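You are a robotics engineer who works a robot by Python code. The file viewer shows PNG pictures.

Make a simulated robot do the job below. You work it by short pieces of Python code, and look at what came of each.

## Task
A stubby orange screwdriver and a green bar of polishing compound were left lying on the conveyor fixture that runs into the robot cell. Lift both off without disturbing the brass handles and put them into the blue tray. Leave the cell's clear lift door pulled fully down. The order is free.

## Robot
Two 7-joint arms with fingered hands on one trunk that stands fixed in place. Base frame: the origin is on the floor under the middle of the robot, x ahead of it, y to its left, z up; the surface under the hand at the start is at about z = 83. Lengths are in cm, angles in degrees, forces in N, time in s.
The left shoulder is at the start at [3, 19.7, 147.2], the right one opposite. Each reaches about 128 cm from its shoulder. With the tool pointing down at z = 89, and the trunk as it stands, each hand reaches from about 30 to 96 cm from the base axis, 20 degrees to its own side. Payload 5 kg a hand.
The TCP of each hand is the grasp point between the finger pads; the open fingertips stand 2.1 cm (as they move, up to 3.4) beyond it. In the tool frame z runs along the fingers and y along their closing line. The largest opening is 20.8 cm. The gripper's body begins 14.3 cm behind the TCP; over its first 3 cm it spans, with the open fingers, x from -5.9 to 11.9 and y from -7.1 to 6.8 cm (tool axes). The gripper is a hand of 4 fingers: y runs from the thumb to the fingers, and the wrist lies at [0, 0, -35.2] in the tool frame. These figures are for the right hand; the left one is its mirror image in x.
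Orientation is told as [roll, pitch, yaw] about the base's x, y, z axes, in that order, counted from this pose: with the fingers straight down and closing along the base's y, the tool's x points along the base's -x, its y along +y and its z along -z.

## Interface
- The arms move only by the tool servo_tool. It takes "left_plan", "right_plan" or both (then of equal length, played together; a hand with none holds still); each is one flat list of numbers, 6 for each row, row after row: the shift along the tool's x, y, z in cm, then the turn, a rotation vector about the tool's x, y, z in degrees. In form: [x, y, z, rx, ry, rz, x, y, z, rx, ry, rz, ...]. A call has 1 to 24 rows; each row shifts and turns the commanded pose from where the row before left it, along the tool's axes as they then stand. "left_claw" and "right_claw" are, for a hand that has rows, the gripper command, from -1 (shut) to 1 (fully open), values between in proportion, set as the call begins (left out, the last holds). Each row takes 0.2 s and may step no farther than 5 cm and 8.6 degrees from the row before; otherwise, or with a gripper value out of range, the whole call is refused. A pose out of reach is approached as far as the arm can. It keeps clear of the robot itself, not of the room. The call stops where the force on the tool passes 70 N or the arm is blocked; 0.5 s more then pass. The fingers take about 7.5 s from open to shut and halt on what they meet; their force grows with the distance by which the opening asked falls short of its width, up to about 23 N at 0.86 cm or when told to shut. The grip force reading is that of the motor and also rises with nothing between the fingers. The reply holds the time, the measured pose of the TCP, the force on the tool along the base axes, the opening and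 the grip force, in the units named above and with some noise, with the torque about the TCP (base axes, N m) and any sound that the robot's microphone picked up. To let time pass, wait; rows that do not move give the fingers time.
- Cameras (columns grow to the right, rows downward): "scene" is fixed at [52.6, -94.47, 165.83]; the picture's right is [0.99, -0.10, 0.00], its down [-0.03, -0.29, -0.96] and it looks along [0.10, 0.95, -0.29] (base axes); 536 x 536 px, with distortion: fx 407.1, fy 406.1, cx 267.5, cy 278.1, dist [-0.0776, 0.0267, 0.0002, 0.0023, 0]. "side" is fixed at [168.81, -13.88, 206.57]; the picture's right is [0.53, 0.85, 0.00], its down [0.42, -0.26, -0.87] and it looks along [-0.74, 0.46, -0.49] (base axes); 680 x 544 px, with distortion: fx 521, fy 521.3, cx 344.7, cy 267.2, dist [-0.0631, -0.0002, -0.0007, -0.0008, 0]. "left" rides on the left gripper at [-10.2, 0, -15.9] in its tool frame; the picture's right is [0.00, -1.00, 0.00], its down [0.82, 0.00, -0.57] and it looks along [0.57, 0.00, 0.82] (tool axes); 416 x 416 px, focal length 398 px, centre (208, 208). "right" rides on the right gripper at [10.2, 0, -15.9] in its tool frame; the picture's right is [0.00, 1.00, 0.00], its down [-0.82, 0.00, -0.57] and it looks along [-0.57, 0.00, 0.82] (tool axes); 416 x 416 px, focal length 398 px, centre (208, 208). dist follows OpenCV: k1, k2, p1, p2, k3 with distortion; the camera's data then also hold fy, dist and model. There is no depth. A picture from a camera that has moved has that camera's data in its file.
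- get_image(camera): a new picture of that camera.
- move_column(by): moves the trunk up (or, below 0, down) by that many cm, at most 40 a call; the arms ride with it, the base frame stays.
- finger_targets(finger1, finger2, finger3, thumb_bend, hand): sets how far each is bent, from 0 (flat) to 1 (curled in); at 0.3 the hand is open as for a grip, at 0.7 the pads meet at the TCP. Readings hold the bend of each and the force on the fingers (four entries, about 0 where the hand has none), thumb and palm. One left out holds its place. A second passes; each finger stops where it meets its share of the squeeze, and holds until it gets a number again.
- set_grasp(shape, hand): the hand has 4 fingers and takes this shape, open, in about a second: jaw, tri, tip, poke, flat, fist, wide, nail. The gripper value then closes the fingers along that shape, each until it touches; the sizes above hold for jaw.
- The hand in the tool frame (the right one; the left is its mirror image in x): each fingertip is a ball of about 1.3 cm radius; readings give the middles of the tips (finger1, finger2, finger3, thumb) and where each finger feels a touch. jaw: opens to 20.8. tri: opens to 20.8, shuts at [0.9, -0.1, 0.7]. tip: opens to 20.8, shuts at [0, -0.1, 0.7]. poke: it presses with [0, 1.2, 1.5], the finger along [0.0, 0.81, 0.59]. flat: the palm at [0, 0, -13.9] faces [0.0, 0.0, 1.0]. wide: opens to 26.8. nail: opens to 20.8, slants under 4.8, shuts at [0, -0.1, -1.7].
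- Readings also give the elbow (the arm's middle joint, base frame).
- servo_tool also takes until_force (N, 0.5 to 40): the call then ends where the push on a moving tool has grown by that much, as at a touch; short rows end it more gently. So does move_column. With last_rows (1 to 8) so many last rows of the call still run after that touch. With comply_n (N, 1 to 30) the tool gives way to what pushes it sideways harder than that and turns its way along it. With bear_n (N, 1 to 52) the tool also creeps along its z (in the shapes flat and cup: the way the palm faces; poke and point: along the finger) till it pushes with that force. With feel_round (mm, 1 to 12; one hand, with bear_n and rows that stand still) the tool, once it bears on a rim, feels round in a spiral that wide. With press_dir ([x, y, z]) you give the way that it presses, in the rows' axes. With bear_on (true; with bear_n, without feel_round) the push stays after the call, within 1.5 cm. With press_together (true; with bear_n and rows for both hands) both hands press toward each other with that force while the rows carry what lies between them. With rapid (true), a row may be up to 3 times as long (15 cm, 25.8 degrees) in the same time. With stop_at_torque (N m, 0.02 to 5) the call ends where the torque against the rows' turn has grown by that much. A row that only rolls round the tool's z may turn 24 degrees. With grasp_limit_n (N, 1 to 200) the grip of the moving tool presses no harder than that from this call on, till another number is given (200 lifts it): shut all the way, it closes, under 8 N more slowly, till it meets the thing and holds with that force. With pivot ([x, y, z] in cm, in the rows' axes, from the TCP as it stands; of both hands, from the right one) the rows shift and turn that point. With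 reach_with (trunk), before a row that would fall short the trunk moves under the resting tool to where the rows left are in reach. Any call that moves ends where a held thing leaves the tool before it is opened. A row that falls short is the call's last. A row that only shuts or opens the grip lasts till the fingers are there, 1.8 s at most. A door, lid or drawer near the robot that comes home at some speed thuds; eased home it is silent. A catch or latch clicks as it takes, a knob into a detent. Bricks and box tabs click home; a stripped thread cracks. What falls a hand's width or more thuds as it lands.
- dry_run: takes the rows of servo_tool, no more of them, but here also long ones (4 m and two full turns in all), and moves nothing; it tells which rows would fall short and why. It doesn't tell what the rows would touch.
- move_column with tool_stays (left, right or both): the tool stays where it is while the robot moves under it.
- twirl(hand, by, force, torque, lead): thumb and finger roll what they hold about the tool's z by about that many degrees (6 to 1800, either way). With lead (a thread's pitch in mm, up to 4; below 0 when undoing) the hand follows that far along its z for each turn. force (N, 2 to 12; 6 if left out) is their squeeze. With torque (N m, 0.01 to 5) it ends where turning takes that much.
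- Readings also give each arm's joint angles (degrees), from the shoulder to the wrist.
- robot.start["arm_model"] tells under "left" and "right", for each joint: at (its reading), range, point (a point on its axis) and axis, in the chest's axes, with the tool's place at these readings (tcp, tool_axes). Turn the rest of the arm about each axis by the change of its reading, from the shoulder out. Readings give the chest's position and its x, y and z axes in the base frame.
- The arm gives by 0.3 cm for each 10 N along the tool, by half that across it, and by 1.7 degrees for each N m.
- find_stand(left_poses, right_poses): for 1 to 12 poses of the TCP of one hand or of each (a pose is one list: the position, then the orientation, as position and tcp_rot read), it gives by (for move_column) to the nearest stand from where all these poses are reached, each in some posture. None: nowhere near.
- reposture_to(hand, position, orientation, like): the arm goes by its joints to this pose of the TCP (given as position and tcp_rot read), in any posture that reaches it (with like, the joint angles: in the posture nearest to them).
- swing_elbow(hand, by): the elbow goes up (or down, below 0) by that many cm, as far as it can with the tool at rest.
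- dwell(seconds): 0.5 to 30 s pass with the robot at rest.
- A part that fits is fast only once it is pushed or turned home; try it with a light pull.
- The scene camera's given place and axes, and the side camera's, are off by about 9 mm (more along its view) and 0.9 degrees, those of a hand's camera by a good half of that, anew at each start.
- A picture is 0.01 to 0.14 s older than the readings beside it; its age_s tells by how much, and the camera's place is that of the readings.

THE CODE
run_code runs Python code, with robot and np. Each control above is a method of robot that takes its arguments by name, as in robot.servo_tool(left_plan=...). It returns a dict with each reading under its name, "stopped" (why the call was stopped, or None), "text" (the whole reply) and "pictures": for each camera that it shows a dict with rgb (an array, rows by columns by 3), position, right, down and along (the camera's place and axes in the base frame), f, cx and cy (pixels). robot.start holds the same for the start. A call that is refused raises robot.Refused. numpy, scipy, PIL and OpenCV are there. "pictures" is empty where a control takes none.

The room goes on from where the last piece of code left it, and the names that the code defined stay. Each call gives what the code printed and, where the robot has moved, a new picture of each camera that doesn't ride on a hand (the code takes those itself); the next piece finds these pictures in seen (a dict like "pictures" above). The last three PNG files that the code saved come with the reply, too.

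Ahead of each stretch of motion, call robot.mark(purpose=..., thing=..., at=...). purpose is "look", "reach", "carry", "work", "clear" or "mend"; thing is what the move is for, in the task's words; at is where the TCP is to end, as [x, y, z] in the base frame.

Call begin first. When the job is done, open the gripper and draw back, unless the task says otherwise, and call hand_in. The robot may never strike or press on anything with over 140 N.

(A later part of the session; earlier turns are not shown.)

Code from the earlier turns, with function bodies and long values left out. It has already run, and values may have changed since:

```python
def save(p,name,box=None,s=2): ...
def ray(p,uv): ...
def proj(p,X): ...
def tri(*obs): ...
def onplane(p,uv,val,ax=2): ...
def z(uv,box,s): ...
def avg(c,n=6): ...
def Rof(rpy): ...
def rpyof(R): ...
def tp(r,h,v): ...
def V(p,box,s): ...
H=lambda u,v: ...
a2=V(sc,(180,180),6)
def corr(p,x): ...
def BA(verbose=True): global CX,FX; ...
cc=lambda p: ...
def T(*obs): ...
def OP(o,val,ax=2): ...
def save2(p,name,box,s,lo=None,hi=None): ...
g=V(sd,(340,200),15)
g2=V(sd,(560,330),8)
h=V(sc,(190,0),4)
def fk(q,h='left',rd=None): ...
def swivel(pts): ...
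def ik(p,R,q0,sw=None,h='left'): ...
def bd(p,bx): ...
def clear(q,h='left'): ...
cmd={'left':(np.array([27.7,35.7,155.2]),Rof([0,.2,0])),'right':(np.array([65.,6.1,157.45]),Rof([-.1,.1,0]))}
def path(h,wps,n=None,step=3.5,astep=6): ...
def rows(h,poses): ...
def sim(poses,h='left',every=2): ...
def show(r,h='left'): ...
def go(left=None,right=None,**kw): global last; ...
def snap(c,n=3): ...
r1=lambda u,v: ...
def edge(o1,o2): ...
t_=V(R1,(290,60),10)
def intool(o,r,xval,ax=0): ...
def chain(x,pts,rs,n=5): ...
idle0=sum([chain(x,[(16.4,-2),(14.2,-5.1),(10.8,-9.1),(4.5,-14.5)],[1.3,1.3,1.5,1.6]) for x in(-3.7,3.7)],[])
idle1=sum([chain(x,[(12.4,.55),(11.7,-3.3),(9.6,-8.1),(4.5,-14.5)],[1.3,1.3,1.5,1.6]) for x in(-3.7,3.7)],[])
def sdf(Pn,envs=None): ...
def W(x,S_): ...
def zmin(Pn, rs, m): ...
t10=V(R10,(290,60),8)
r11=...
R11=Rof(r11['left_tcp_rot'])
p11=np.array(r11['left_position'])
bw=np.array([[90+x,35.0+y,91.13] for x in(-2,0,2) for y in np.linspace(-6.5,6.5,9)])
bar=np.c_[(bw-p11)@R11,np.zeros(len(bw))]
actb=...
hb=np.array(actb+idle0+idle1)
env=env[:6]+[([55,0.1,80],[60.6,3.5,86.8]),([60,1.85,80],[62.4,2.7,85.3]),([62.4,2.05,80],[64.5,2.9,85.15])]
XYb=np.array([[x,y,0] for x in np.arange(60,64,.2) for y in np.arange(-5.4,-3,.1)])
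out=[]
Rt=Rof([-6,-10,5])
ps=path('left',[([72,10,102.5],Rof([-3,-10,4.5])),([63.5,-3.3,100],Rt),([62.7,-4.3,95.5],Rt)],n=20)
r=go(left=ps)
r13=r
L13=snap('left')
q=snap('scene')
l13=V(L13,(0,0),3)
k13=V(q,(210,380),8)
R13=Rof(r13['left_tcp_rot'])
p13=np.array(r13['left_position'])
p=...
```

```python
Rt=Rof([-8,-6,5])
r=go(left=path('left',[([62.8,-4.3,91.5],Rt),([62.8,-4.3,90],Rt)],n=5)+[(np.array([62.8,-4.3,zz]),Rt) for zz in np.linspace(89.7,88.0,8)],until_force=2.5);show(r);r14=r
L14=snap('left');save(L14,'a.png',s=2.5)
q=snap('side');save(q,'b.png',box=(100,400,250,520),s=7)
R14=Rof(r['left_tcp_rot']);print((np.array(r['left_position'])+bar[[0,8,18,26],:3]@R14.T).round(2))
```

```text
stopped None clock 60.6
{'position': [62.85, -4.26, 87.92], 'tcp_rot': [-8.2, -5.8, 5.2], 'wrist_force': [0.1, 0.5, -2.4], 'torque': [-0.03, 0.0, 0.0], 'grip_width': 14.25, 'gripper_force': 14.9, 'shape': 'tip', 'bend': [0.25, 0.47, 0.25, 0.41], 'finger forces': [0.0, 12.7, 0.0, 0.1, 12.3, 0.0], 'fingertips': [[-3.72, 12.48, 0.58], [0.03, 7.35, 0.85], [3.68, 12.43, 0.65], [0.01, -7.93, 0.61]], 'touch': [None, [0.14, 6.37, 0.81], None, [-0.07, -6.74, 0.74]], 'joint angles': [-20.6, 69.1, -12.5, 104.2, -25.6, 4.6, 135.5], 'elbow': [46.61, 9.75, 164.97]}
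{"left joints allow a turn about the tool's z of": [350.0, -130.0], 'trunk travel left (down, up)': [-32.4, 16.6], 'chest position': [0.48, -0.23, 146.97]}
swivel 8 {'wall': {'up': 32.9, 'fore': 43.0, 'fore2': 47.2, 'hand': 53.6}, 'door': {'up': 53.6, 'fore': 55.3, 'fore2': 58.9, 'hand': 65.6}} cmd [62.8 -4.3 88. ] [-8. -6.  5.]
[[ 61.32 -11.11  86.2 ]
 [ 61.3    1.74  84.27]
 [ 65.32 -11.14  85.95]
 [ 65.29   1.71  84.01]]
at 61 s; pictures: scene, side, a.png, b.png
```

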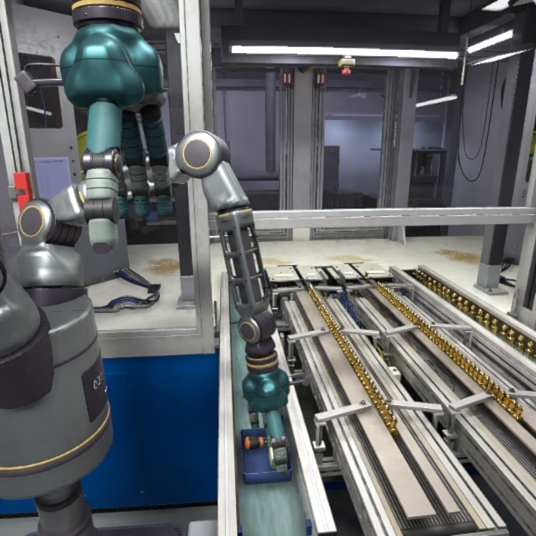

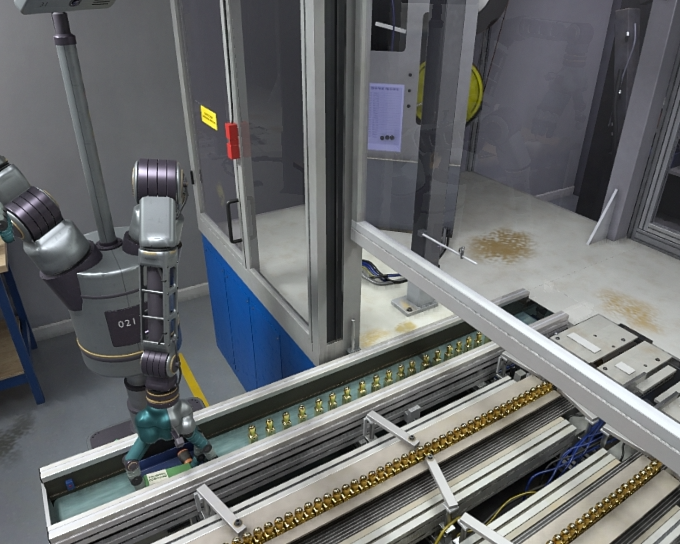

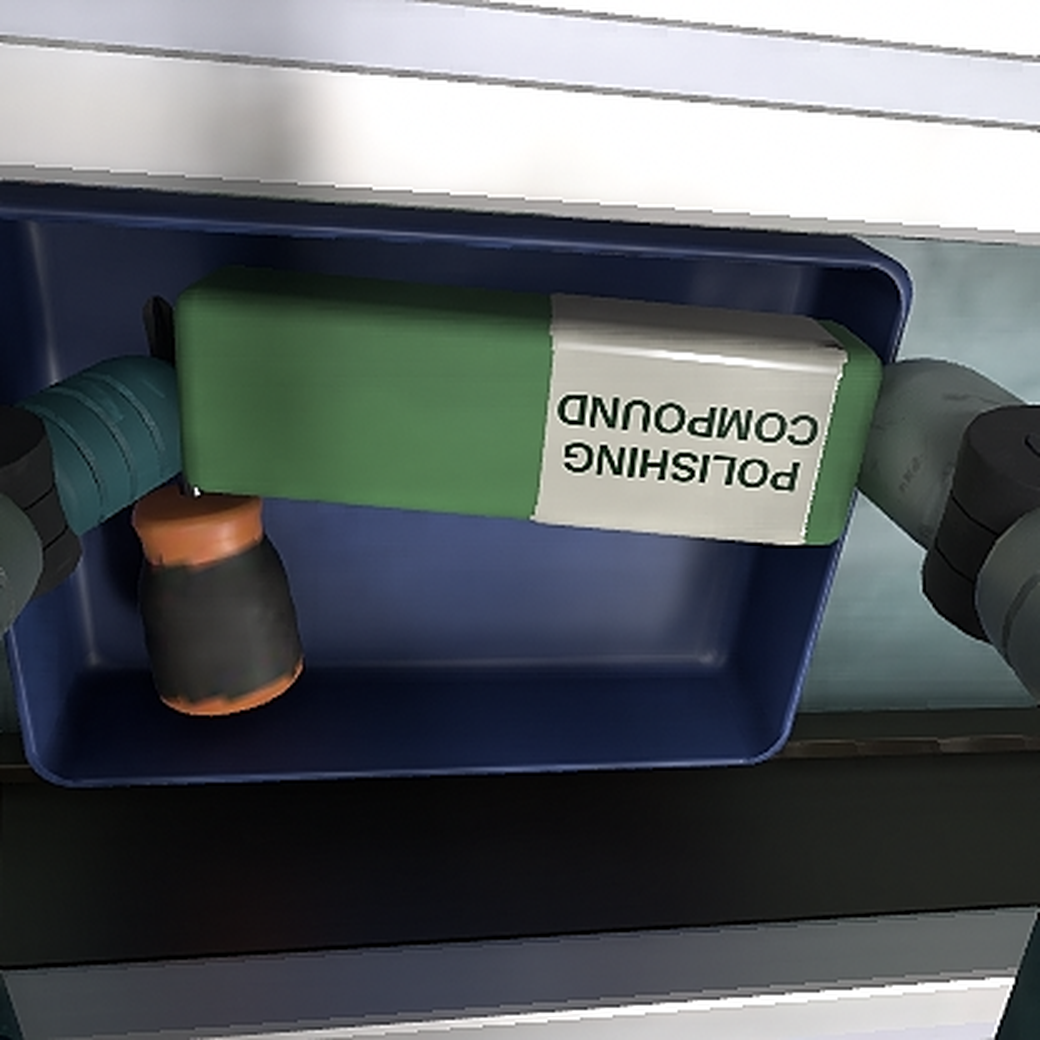

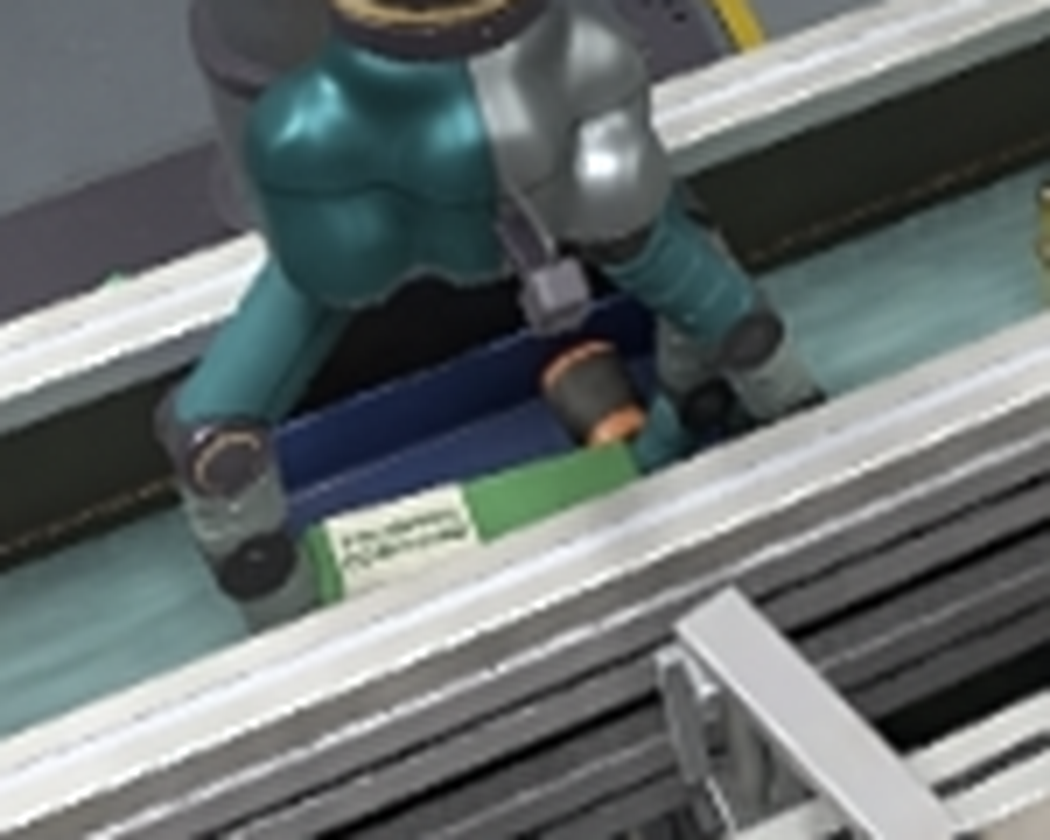

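```python
robot.mark(purpose='clear',thing='green bar of polishing compound',at=[62,-3,101])
r=go(left=[cmd['left']]*4,left_claw=0.34);show(r)
save(snap('left'),'a.png',s=2.5)
```

```text
stopped None clock 61.5
{'position': [62.84, -4.26, 87.94], 'tcp_rot': [-8.2, -5.8, 5.2], 'wrist_force': [0.1, 0.2, -2.5], 'mean force': [-0.16, 0.08, -2.11], 'torque': [-0.02, 0.02, 0.02], 'grip_width': 14.3, 'gripper_force': 10.2, 'shape': 'tip', 'bend': [0.26, 0.46, 0.25, 0.41], 'finger forces': [0.0, 9.8, 0.0, 0.1, 9.5, 0.0], 'fingertips': [[-3.72, 12.39, 0.57], [0.03, 7.35, 0.85], [3.68, 12.43, 0.65], [0.01, -7.93, 0.61]], 'touch': [None, [0.06, 6.39, 0.8], None, [-0.06, -6.58, 0.71]], 'joint angles': [-20.7, 69.1, -12.5, 104.2, -25.6, 4.6, 135.5], 'elbow': [46.69, 9.77, 164.79]}
{"left joints allow a turn about the tool's z of": [350.0, -130.0], 'trunk travel left (down, up)': [-32.4, 16.6], 'chest position': [0.47, -0.23, 146.98]}
swivel 8 {'wall': {'up': 32.9, 'fore': 43.0, 'fore2': 47.3, 'hand': 53.7}, 'door': {'up': 53.6, 'fore': 55.4, 'fore2': 59.0, 'hand': 65.7}} cmd [62.8 -4.3 88. ] [-8. -6.  5.]
at 62 s; pictures: scene, side, a.png
```

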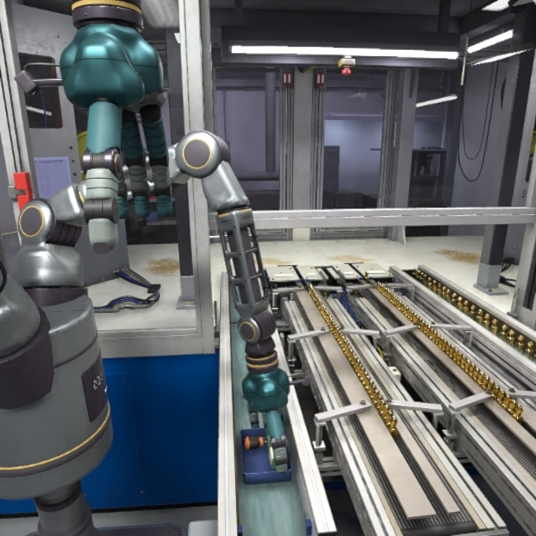

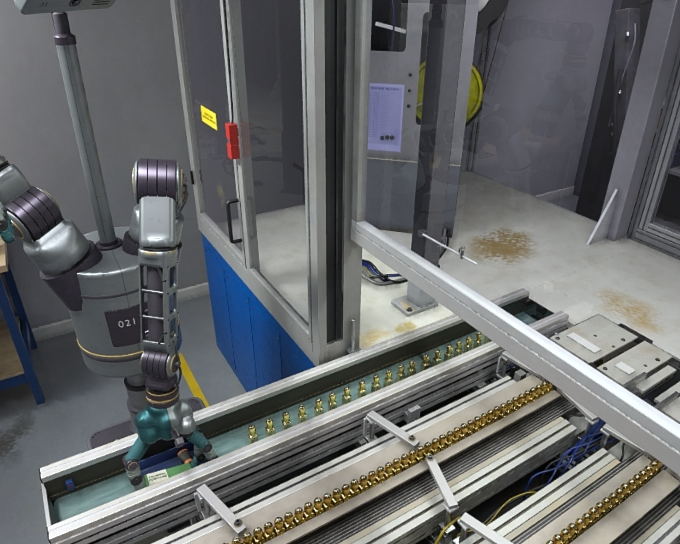

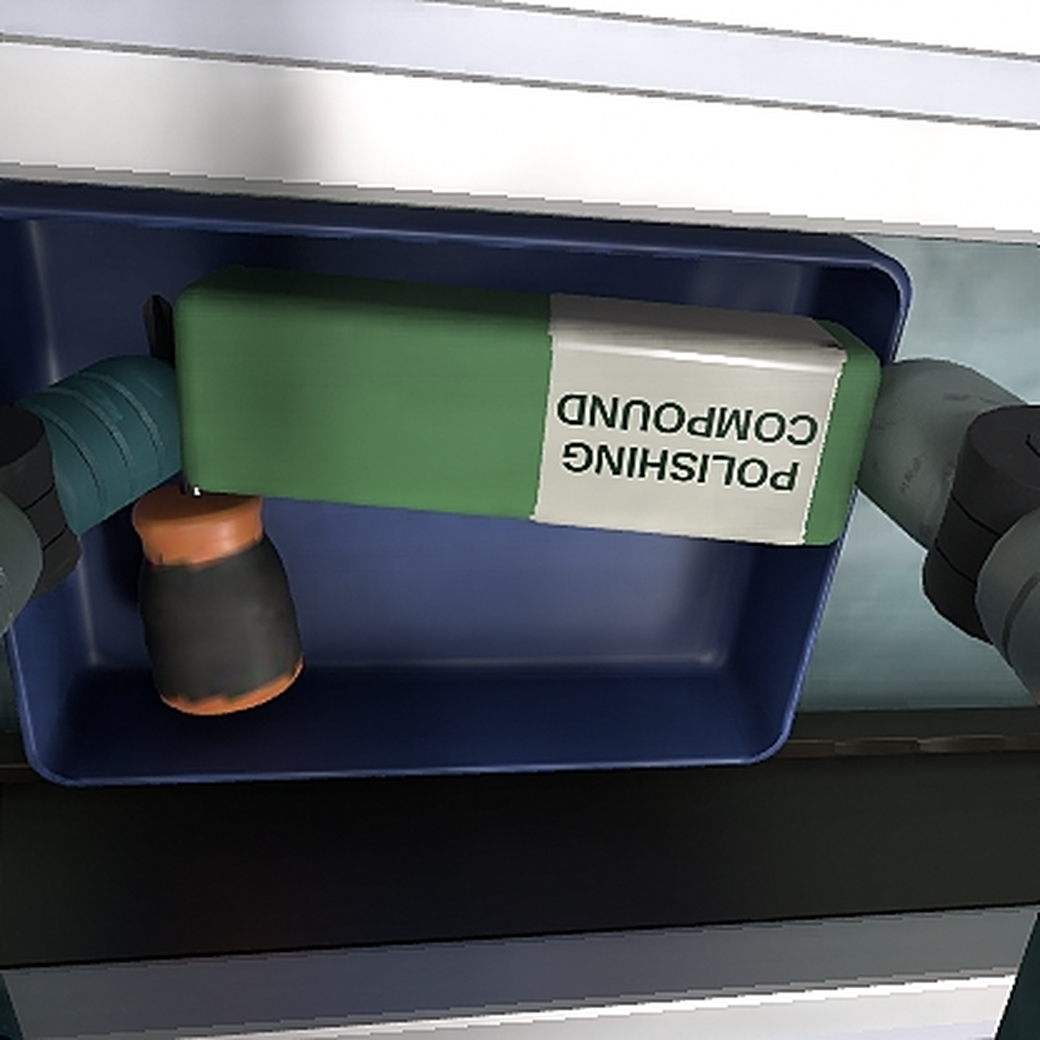

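```python
r=go(left=[cmd['left']]*4,left_claw=0.42);show(r)
save(snap('left'),'a.png',s=2.5)
```

```text
stopped None clock 62.7
{'position': [62.87, -4.25, 87.93], 'tcp_rot': [-8.2, -5.9, 5.2], 'wrist_force': [-0.2, -0.1, -0.1], 'mean force': [0.02, 0.2, -0.6], 'torque': [-0.02, -0.02, -0.01], 'grip_width': 14.76, 'gripper_force': 0.0, 'shape': 'tip', 'bend': [0.26, 0.46, 0.25, 0.4], 'finger forces': [0.0, 0.0, 0.0, 0.0, 0.1, 0.0], 'fingertips': [[-3.72, 12.39, 0.57], [0.08, 7.58, 0.86], [3.68, 12.43, 0.65], [0.04, -8.03, 0.62]], 'joint angles': [-20.6, 69.1, -12.5, 104.2, -25.5, 4.5, 135.4], 'elbow': [46.51, 9.72, 164.72]}
{"left joints allow a turn about the tool's z of": [350.0, -130.0], 'trunk travel left (down, up)': [-32.4, 16.6], 'chest position': [0.45, -0.22, 146.98]}
swivel 8 {'wall': {'up': 32.9, 'fore': 42.9, 'fore2': 47.2, 'hand': 53.6}, 'door': {'up': 53.6, 'fore': 55.3, 'fore2': 58.9, 'hand': 65.6}} cmd [62.8 -4.3 88. ] [-8. -6.  5.]
at 63 s; pictures: scene, side, a.png
```

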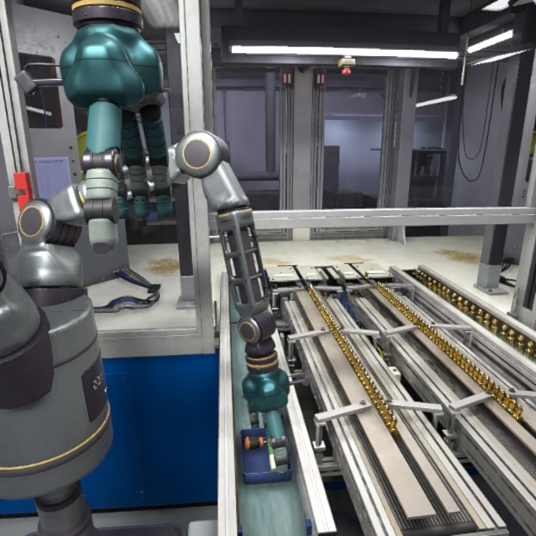

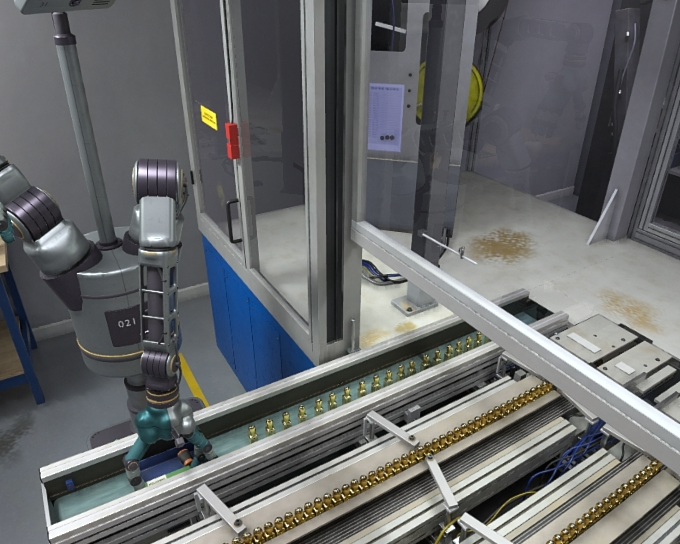

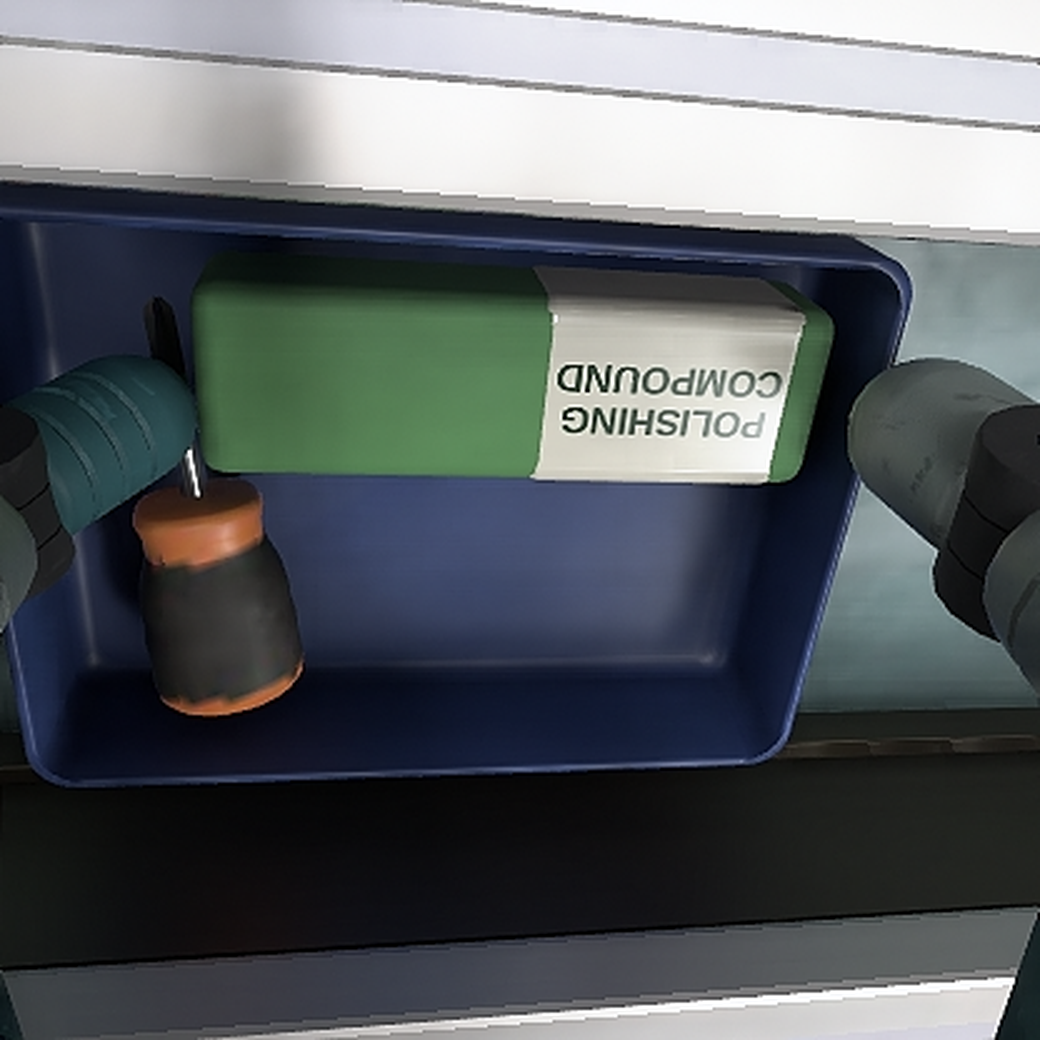

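```python
print('door TL',T(a2(175,198),g(180,295)),'BL',T(a2(178,300),g(165,590)),'pin',FX['pin'])
def edgex(o1,o2):
    (p1,u1),(p2,u2)=o1,o2;a1,v1=ray(cc(p1),u1);b1,v2=ray(cc(p2),u2)
    t=np.linalg.solve(np.array([v1[[1,2]],-v2[[1,2]]]).T,(b1-a1)[[1,2]]);return (a1+v1*t[0]).round(2),(b1+v2*t[1]).round(2)
print(edgex(g2(0,222),h(700,843)),edgex(g2(0,328),h(700,868)),edgex(g2(0,470),h(700,906)))
Rd=Rof([90,0,0])
ps=path('left',[([62.8,-4.1,94],Rt),([64,-2,101],Rof([-2,-6,5])),([71,24,120],Rof([42,-3,2])),([78,55,138.6],Rd)],n=24);sim(ps)
print(robot.dry_run(left_plan=rows('left',ps))['text'])
print(np.abs(np.array(rows('left',ps)).reshape(-1,6)).max(0))
sim(ps+[(np.array([78,64.8,zz]),Rd) for zz in np.linspace(138.6,108,12)],every=6)
```

```text
door TL (array([ 45.11,  65.2 , 142.03]), [0.07, 0.07]) BL (array([ 45.01,  65.06, 135.31]), [0.08, 0.08]) pin [ 45.8520343   66.15244948 104.78331396]
(array([122.76,  66.08, 141.62]), array([107.88,  66.08, 141.62])) (array([123.81,  65.63, 139.13]), array([107.89,  65.63, 139.13])) (array([124.87,  65.67, 135.19]), array([108.16,  65.67, 135.19]))
[63. -4. 92.] [-21.  65. -12. 106. -26.   7. 135.] err 0.0 el [ 46.  10. 167.] wr [ 59.   0. 126.] sw 9 wall 32.9 door 53.0
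[63. -3. 98.] [-25.  59. -13. 108. -25.  14. 136.] err 0.0 el [ 43.  10. 173.] wr [ 59.  -1. 133.] sw 8 wall 32.9 door 53.4
[ 65.  -0. 104.] [-30.  56. -16. 105. -26.  25. 137.] err 0.0 el [ 40.   9. 176.] wr [ 61.  -2. 139.] sw 5 wall 32.9 door 55.0
[ 66.   5. 108.] [-33.  55. -20. 102. -28.  36. 138.] err 0.0 el [ 38.   7. 177.] wr [ 64.  -3. 142.] sw 2 wall 32.9 door 56.4
[ 68.  10. 112.] [-36.  55. -24.  99. -30.  45. 137.] err 0.0 el [ 38.   6. 178.] wr [ 66.  -3. 145.] sw -1 wall 32.9 door 57.1
[ 69.  17. 116.] [-37.  56. -29.  96. -34.  52. 135.] err 0.0 el [ 38.   6. 178.] wr [ 68.  -1. 146.] sw -4 wall 32.9 door 52.7
[ 71.  23. 119.] [-37.  57. -33.  93. -38.  58. 134.] err 0.0 el [ 38.   5. 177.] wr [ 70.   0. 146.] sw -8 wall 32.9 door 46.6
[ 72.  29. 123.] [-38.  59. -37.  91. -42.  62. 133.] err 0.0 el [ 39.   4. 176.] wr [ 72.   2. 146.] sw -12 wall 32.9 door 40.8
[ 73.  34. 127.] [-37.  62. -41.  89. -46.  65. 132.] err 0.0 el [ 40.   3. 174.] wr [ 73.   4. 145.] sw -16 wall 32.9 door 35.1
[ 75.  40. 130.] [-36.  65. -46.  87. -51.  66. 132.] err 0.0 el [ 41.   3. 172.] wr [ 75.   8. 144.] sw -21 wall 32.9 door 29.3
[ 76.  46. 134.] [-34.  68. -50.  85. -56.  67. 132.] err 0.0 el [ 42.   3. 169.] wr [ 76.  12. 142.] sw -26 wall 32.6 door 23.4
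[ 77.  52. 137.] [-31.  72. -55.  83. -61.  67. 133.] err 0.0 el [ 44.   4. 166.] wr [ 77.  17. 140.] sw -31 wall 32.4 door 17.6
[ 78.  55. 139.] [-29.  73. -57.  81. -64.  67. 134.] err 0.0 el [ 45.   5. 165.] wr [ 78.  20. 139.] sw -34 wall 32.7 door 14.6
every row is in reach
left fingertips at the last pose, as now bent (base frame): [[81.6, 55.6, 151.0], [77.9, 55.9, 146.2], [74.2, 55.6, 150.9], [77.9, 55.6, 130.5]]
[1.12235639 3.59577058 3.45855353 4.6009858  0.19350941 0.41349978]
[63. -4. 92.] [-21.  65. -12. 106. -26.   7. 135.] err 0.0 el [ 46.  10. 167.] wr [ 59.   0. 126.] sw 9 wall 32.9 door 53.0
[ 66.   5. 108.] [-33.  55. -20. 102. -28.  36. 138.] err 0.0 el [ 38.   7. 177.] wr [ 64.  -3. 142.] sw 2 wall 32.9 door 56.4
[ 71.  23. 119.] [-37.  57. -33.  93. -38.  58. 134.] err 0.0 el [ 38.   5. 177.] wr [ 70.   0. 146.] sw -8 wall 32.9 door 46.6
[ 75.  40. 130.] [-36.  65. -46.  87. -51.  66. 132.] err 0.0 el [ 41.   3. 172.] wr [ 75.   8. 144.] sw -21 wall 32.9 door 29.3
[ 78.  65. 139.] [-23.  73. -60.  80. -67.  61. 135.] err 0.0 el [ 47.  10. 164.] wr [ 78.  30. 139.] sw -36 wall 32.6 door 4.8
[ 78.  65. 122.] [-15.  86. -56.  72. -65.  63. 142.] err 0.0 el [ 50.  11. 151.] wr [ 78.  30. 122.] sw -38 wall 32.6 door 14.3
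[ 78.  65. 108.] [ -6.  98. -53.  57. -62.  67. 144.] err 0.0 el [ 50.  15. 139.] wr [ 78.  30. 108.] sw -38 wall 32.6 door 27.8
at 63 s; pictures: scene, side
```

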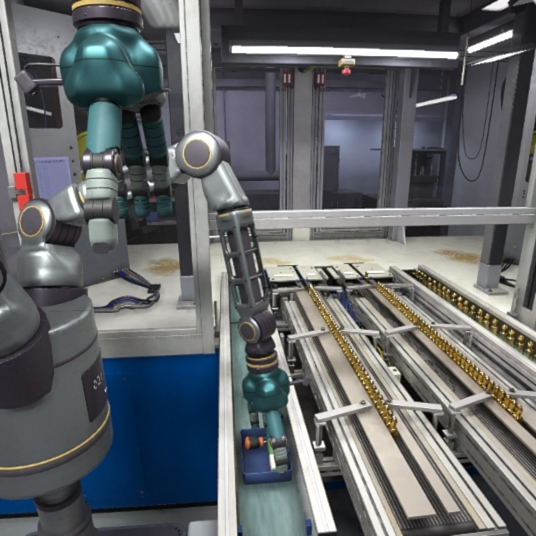

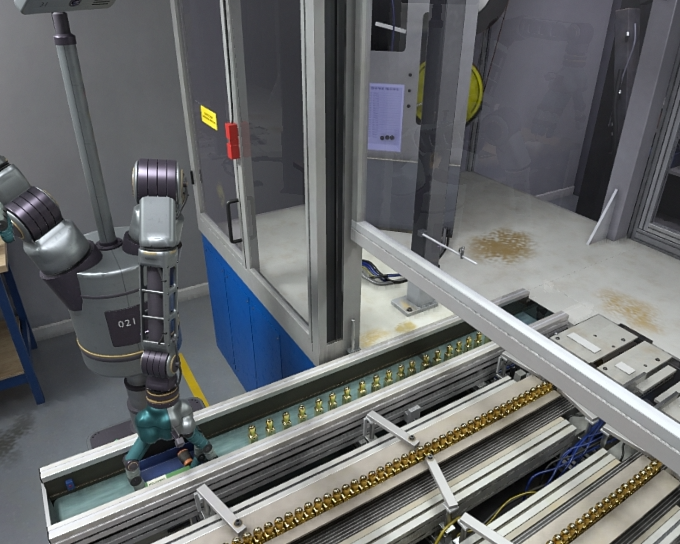

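```python
r=go(left=path('left',[([62.7,-4.2,94],Rt),([63.5,-2.5,101],Rof([-2,-6,5]))],n=6));print(r['stopped'],r['left_wrist_force'],r['left_position'])
robot.mark(purpose='reach',thing="cell's clear lift door",at=[78,65,138.6])
r=robot.set_grasp(shape='jaw',hand='left');last=r
r=go(left=path('left',[([71,25,123],Rof([46,-3,2])),([78,55,140],Rd)],n=20),left_claw=0.05,grasp_limit_n=200);show(r);r15=r
L15=snap('left',5);save(L15,'a.png',s=3)
q=snap('side');save(q,'b.png',box=(250,170,480,380),s=5)
```

```text
None [-0.1, 0.0, -0.3] [63.46, -2.62, 101.0]
stopped None clock 70.4
{'position': [78.01, 55.0, 140.06], 'tcp_rot': [90.0, 0.3, -0.1], 'wrist_force': [0.7, 0.0, -0.2], 'torque': [0.06, 0.02, 0.03], 'grip_width': 10.94, 'gripper_force': 0.0, 'shape': 'jaw', 'bend': [0.49, 0.49, 0.49, 0.49], 'finger forces': [0.1, 0.0, 0.1, 0.1, 0.0, 0.1], 'fingertips': [[-3.73, 6.68, 0.89], [0.04, 6.73, 0.79], [3.73, 6.67, 0.75], [0.04, -6.97, 0.51]], 'joint angles': [-30.3, 71.4, -56.8, 82.8, -65.2, 68.0, 133.7], 'elbow': [44.69, 5.28, 166.52]}
{"left joints allow a turn about the tool's z of": [310.0, -90.0], 'trunk travel left (down, up)': [-32.4, 16.6], 'chest position': [0.48, -0.13, 147.03]}
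swivel -33 {'wall': {'up': 32.8, 'fore': 42.9, 'fore2': 44.1, 'hand': 32.3}, 'door': {'up': 56.5, 'fore': 44.9, 'fore2': 44.9, 'hand': 14.7}} cmd [ 78.  55. 140.] [90.  0.  0.]
at 70 s; pictures: scene, side, a.png, b.png
```

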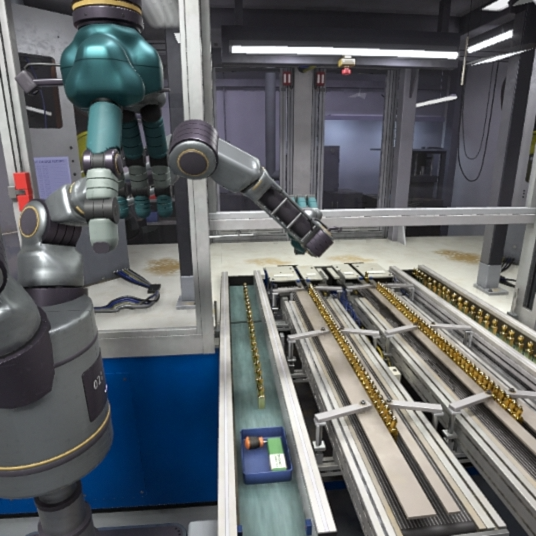

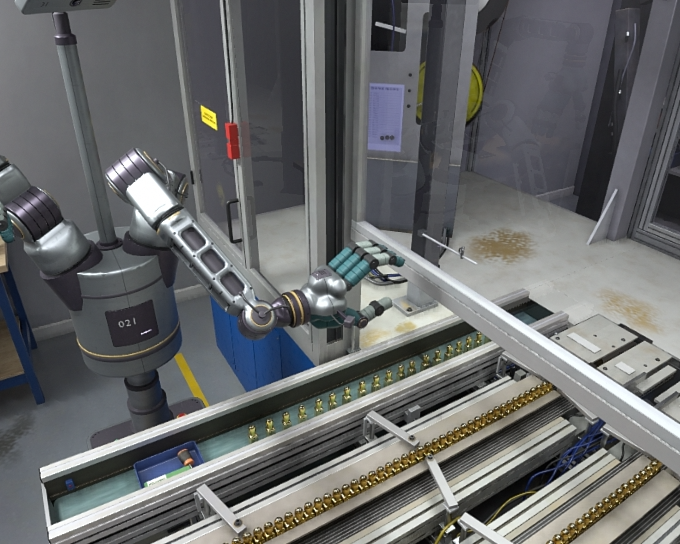

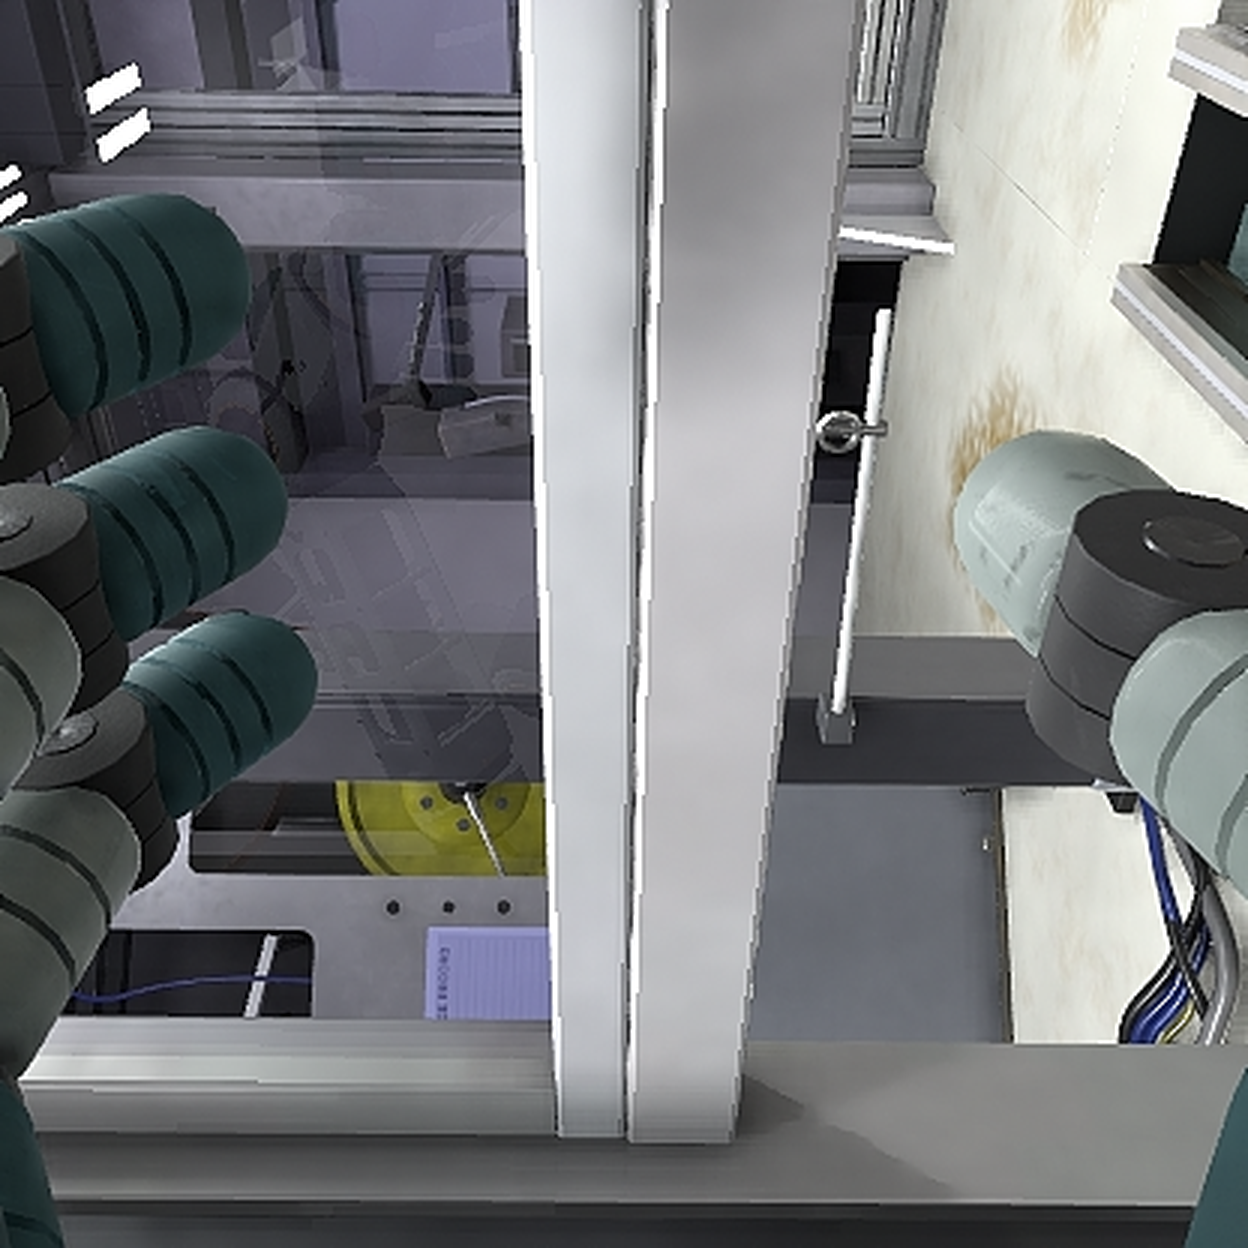

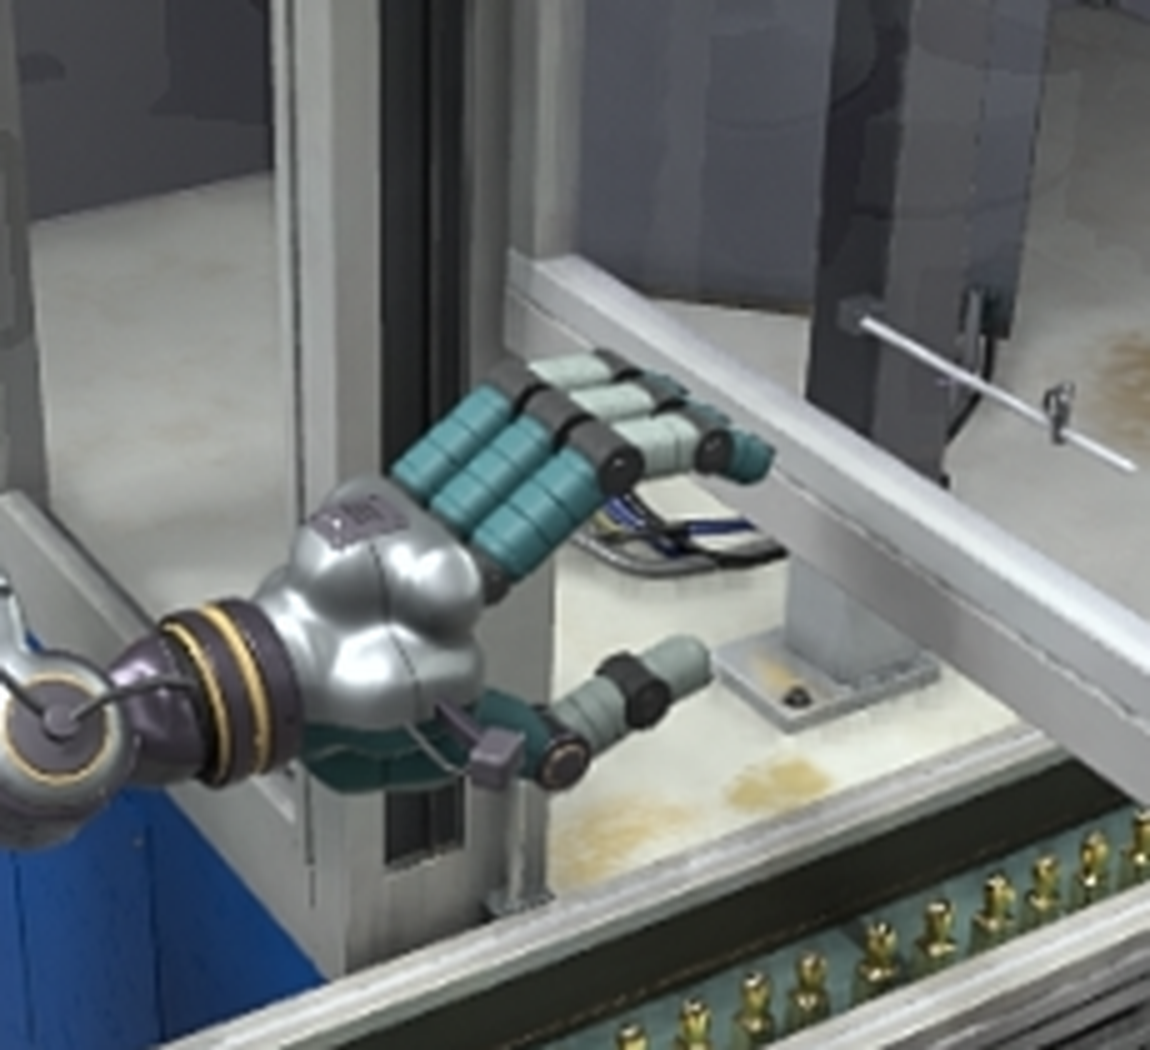

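```python
l15=V(L15,(0,0),3);s15=V(q,(250,170),5)
print('TL',T(a2(175,198),g(180,295),l15(557,1136)),'BL',T(a2(178,300),g(165,590),l15(736,1142)))
print('top',edgex(l15(534,500),g(1050,868)),'bot',edgex(l15(810,500),g(800,1040)),'mid',edgex(l15(644,500),g(1050,1015)))
ps=path('left',[([78,59,139.0],Rd),([78,62.5,138.65],Rd)],n=5)
r=go(left=ps,left_claw=-0.1);print(r['stopped'],r['left_position'],r['left_wrist_force'])
r=go(left=[(np.array([78,y,138.65]),Rd) for y in np.linspace(62.8,65.8,13)],until_force=2.5);show(r);r16=r
L16=snap('left');save(L16,'a.png',s=2.5)
```

```text
TL (array([ 45.18,  65.21, 142.17]), [0.12, 0.17, 0.25]) BL (array([ 45.04,  65.11, 135.37]), [0.06, 0.15, 0.15])
top (array([ 73.14,  65.13, 142.2 ]), array([ 74.35,  65.13, 142.2 ])) bot (array([ 73.15,  65.18, 135.31]), array([ 67.44,  65.18, 135.31])) mid (array([ 73.21,  65.04, 139.46]), array([ 74.81,  65.04, 139.46]))
None [78.16, 62.51, 138.65] [-0.1, -0.9, 0.6]
stopped stopped in row 8 (left hand): the force on the tool changed by as much as was asked; the commanded pose now lies on the row's line, as far along as the tool got clock 74.8
{'position': [78.0, 64.13, 138.77], 'tcp_rot': [90.1, 0.3, -0.2], 'wrist_force': [0.4, -0.1, 0.2], 'torque': [0.04, 0.02, -0.02], 'grip_width': 9.28, 'gripper_force': 0.2, 'shape': 'jaw', 'bend': [0.52, 0.52, 0.52, 0.52], 'finger forces': [0.5, 0.0, 0.0, 0.1, 0.1, 0.0], 'fingertips': [[-3.72, 5.91, 0.91], [0.01, 5.93, 0.8], [3.73, 6.01, 0.86], [-0.03, -6.22, 0.53]], 'touch': [[-3.16, 5.98, 2.35], None, None, None], 'joint angles': [-24.0, 71.8, -59.5, 81.4, -68.3, 61.9, 135.6], 'elbow': [46.84, 9.49, 164.75]}
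{"left joints allow a turn about the tool's z of": [310.0, -40.0], 'trunk travel left (down, up)': [-32.4, 16.6], 'chest position': [0.49, -0.09, 147.03], 'stopped in row 8 (left hand)': "the force on the tool changed by as much as was asked; the commanded pose now lies on the row's line, as far along as the tool got"}
swivel -35 {'wall': {'up': 32.8, 'fore': 37.0, 'fore2': 38.2, 'hand': 32.2}, 'door': {'up': 53.5, 'fore': 35.9, 'fore2': 35.9, 'hand': 5.7}} cmd [ 78.    64.13 138.77] [90.1  0.3 -0.2]
at 75 s; pictures: scene, side, a.png
```

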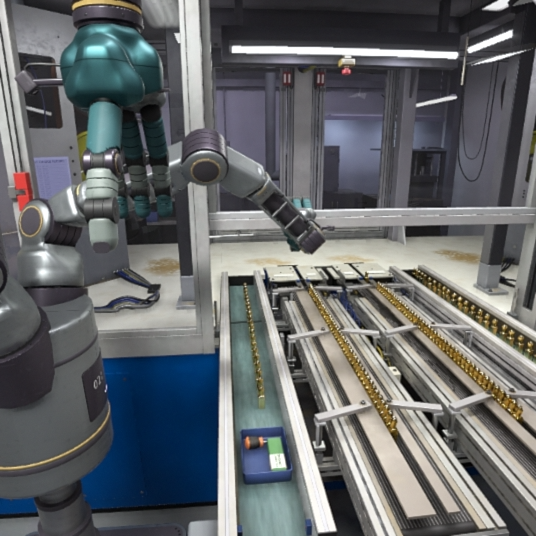

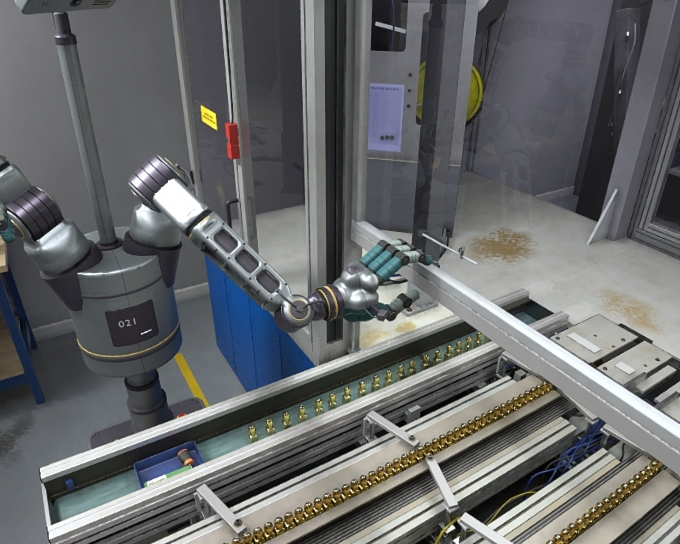

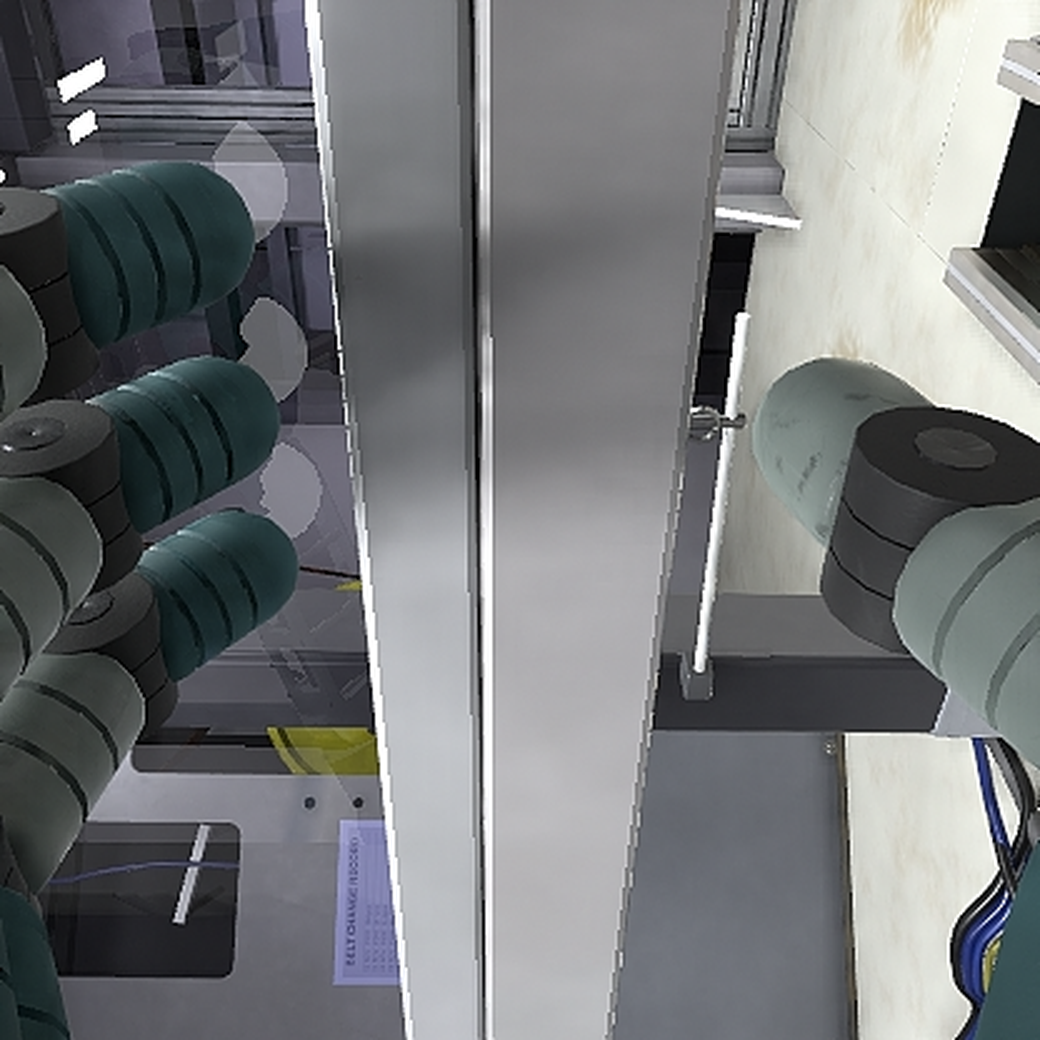

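```python
Rd2=Rof([95,0,0]);pd=np.array([78,64.58,138.75])
r=go(left=path('left',[(pd,Rd2)],n=2)+[(pd,Rd2)]*6,left_claw=-0.42,grasp_limit_n=12);show(r)
save(snap('left'),'a.png',s=2)
```

```text
stopped None clock 77.1
{'position': [78.01, 64.55, 138.62], 'tcp_rot': [94.9, -0.2, -0.1], 'wrist_force': [2.6, -2.7, -0.7], 'mean force': [0.73, -0.66, 0.09], 'torque': [0.1, 0.02, 0.0], 'grip_width': 6.5, 'gripper_force': 12.1, 'shape': 'jaw', 'bend': [0.58, 0.58, 0.58, 0.58], 'finger forces': [3.8, 3.3, 4.8, 0.0, 11.3, 0.0], 'fingertips': [[-3.68, 4.54, 0.83], [0.04, 4.48, 0.77], [3.77, 4.49, 0.76], [0.04, -4.67, 0.57]], 'touch': [[-3.64, 3.72, 1.32], [0.04, 3.48, 1.01], [3.72, 3.65, 1.35], [0.01, -3.57, 0.71]], 'joint angles': [-23.1, 75.5, -61.1, 80.3, -69.4, 63.6, 138.6], 'elbow': [47.99, 8.97, 161.84]}
{"left joints allow a turn about the tool's z of": [310.0, -80.0], 'trunk travel left (down, up)': [-32.4, 16.6], 'chest position': [0.52, -0.1, 147.03]}
swivel -39 {'wall': {'up': 32.8, 'fore': 37.2, 'fore2': 38.3, 'hand': 32.3}, 'door': {'up': 53.7, 'fore': 35.3, 'fore2': 35.3, 'hand': 5.2}} cmd [ 78.    64.58 138.75] [95.  0.  0.]
at 77 s; pictures: scene, side, a.png
```

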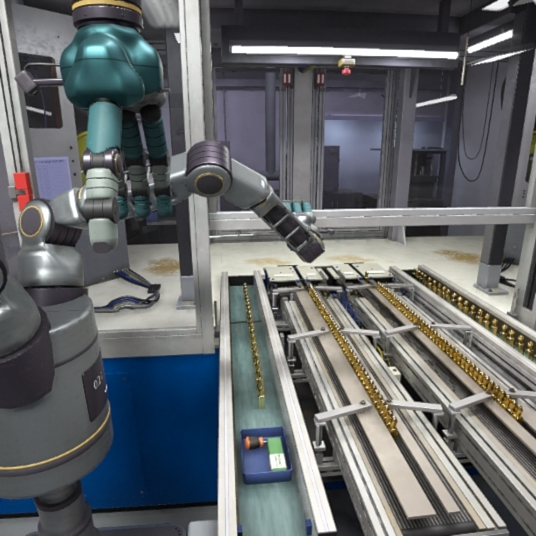

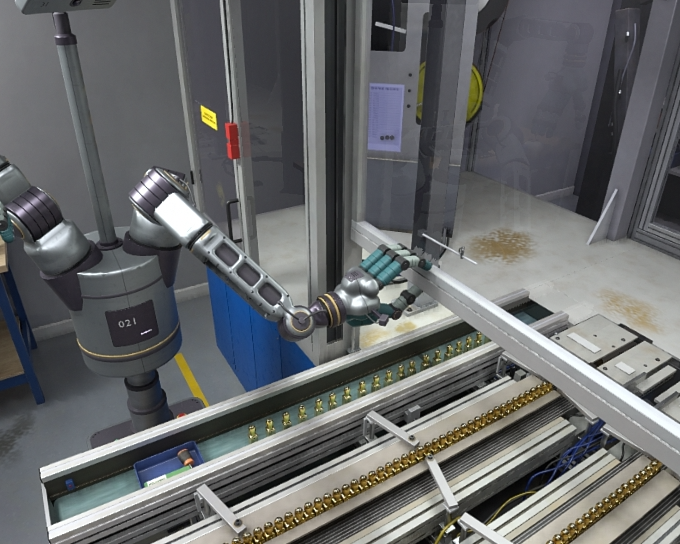

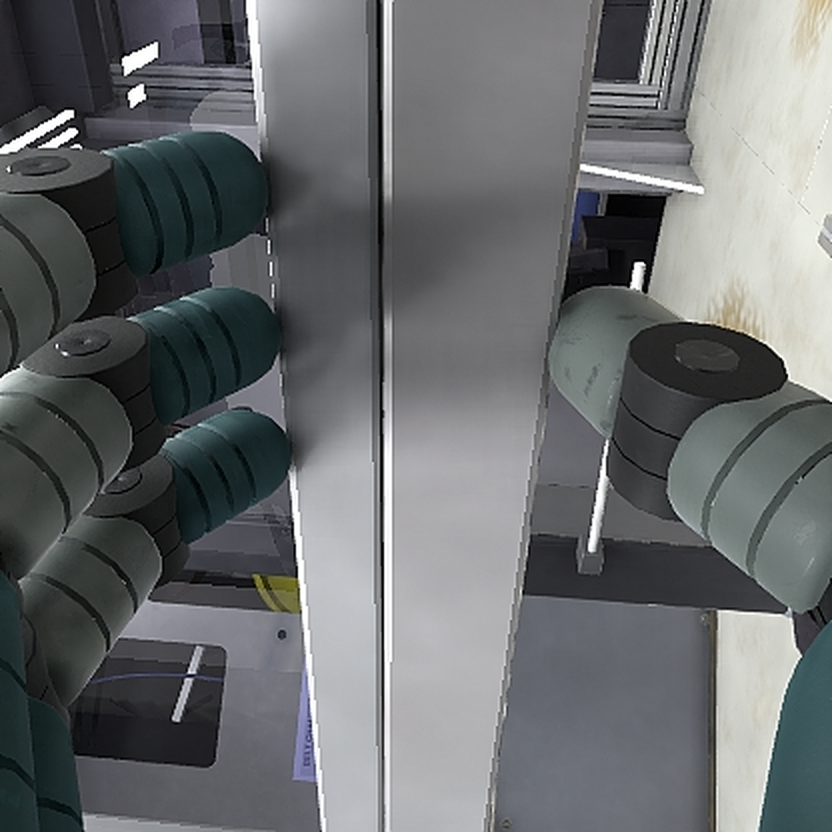

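```python
robot.mark(purpose='work',thing="cell's clear lift door",at=[78,64.7,108])
r=go(left=[(np.array([78,64.68,zz]),Rd2) for zz in np.linspace(138.25,132.75,12)],until_force=28);show(r)
save(snap('left'),'a.png',s=2)
```

```text
stopped None clock 80.0
{'position': [77.93, 64.64, 133.08], 'tcp_rot': [95.4, -0.3, -0.1], 'wrist_force': [-1.0, -2.4, 8.8], 'torque': [0.15, -0.02, -0.02], 'grip_width': 6.53, 'gripper_force': 12.0, 'shape': 'jaw', 'bend': [0.57, 0.57, 0.57, 0.58], 'finger forces': [6.0, 5.5, 5.8, 0.1, 8.0, 0.1], 'fingertips': [[-3.67, 4.72, 0.79], [0.01, 4.66, 0.87], [3.68, 4.76, 0.83], [0.01, -4.52, 0.52]], 'touch': [[-3.73, 3.76, 1.03], [0.0, 3.62, 1.01], [3.67, 3.67, 1.04], [0.03, -3.35, 0.54]], 'joint angles': [-20.3, 80.2, -59.9, 77.5, -68.1, 64.5, 141.2], 'elbow': [48.91, 9.74, 157.12]}
{"left joints allow a turn about the tool's z of": [310.0, -70.0], 'trunk travel left (down, up)': [-32.4, 16.6], 'chest position': [0.43, -0.17, 146.97]}
swivel -40 {'wall': {'up': 32.9, 'fore': 37.2, 'fore2': 38.4, 'hand': 32.3}, 'door': {'up': 53.3, 'fore': 35.5, 'fore2': 35.5, 'hand': 5.6}} cmd [ 78.    64.68 132.75] [95.  0.  0.]
at 80 s; pictures: scene, side, a.png
```

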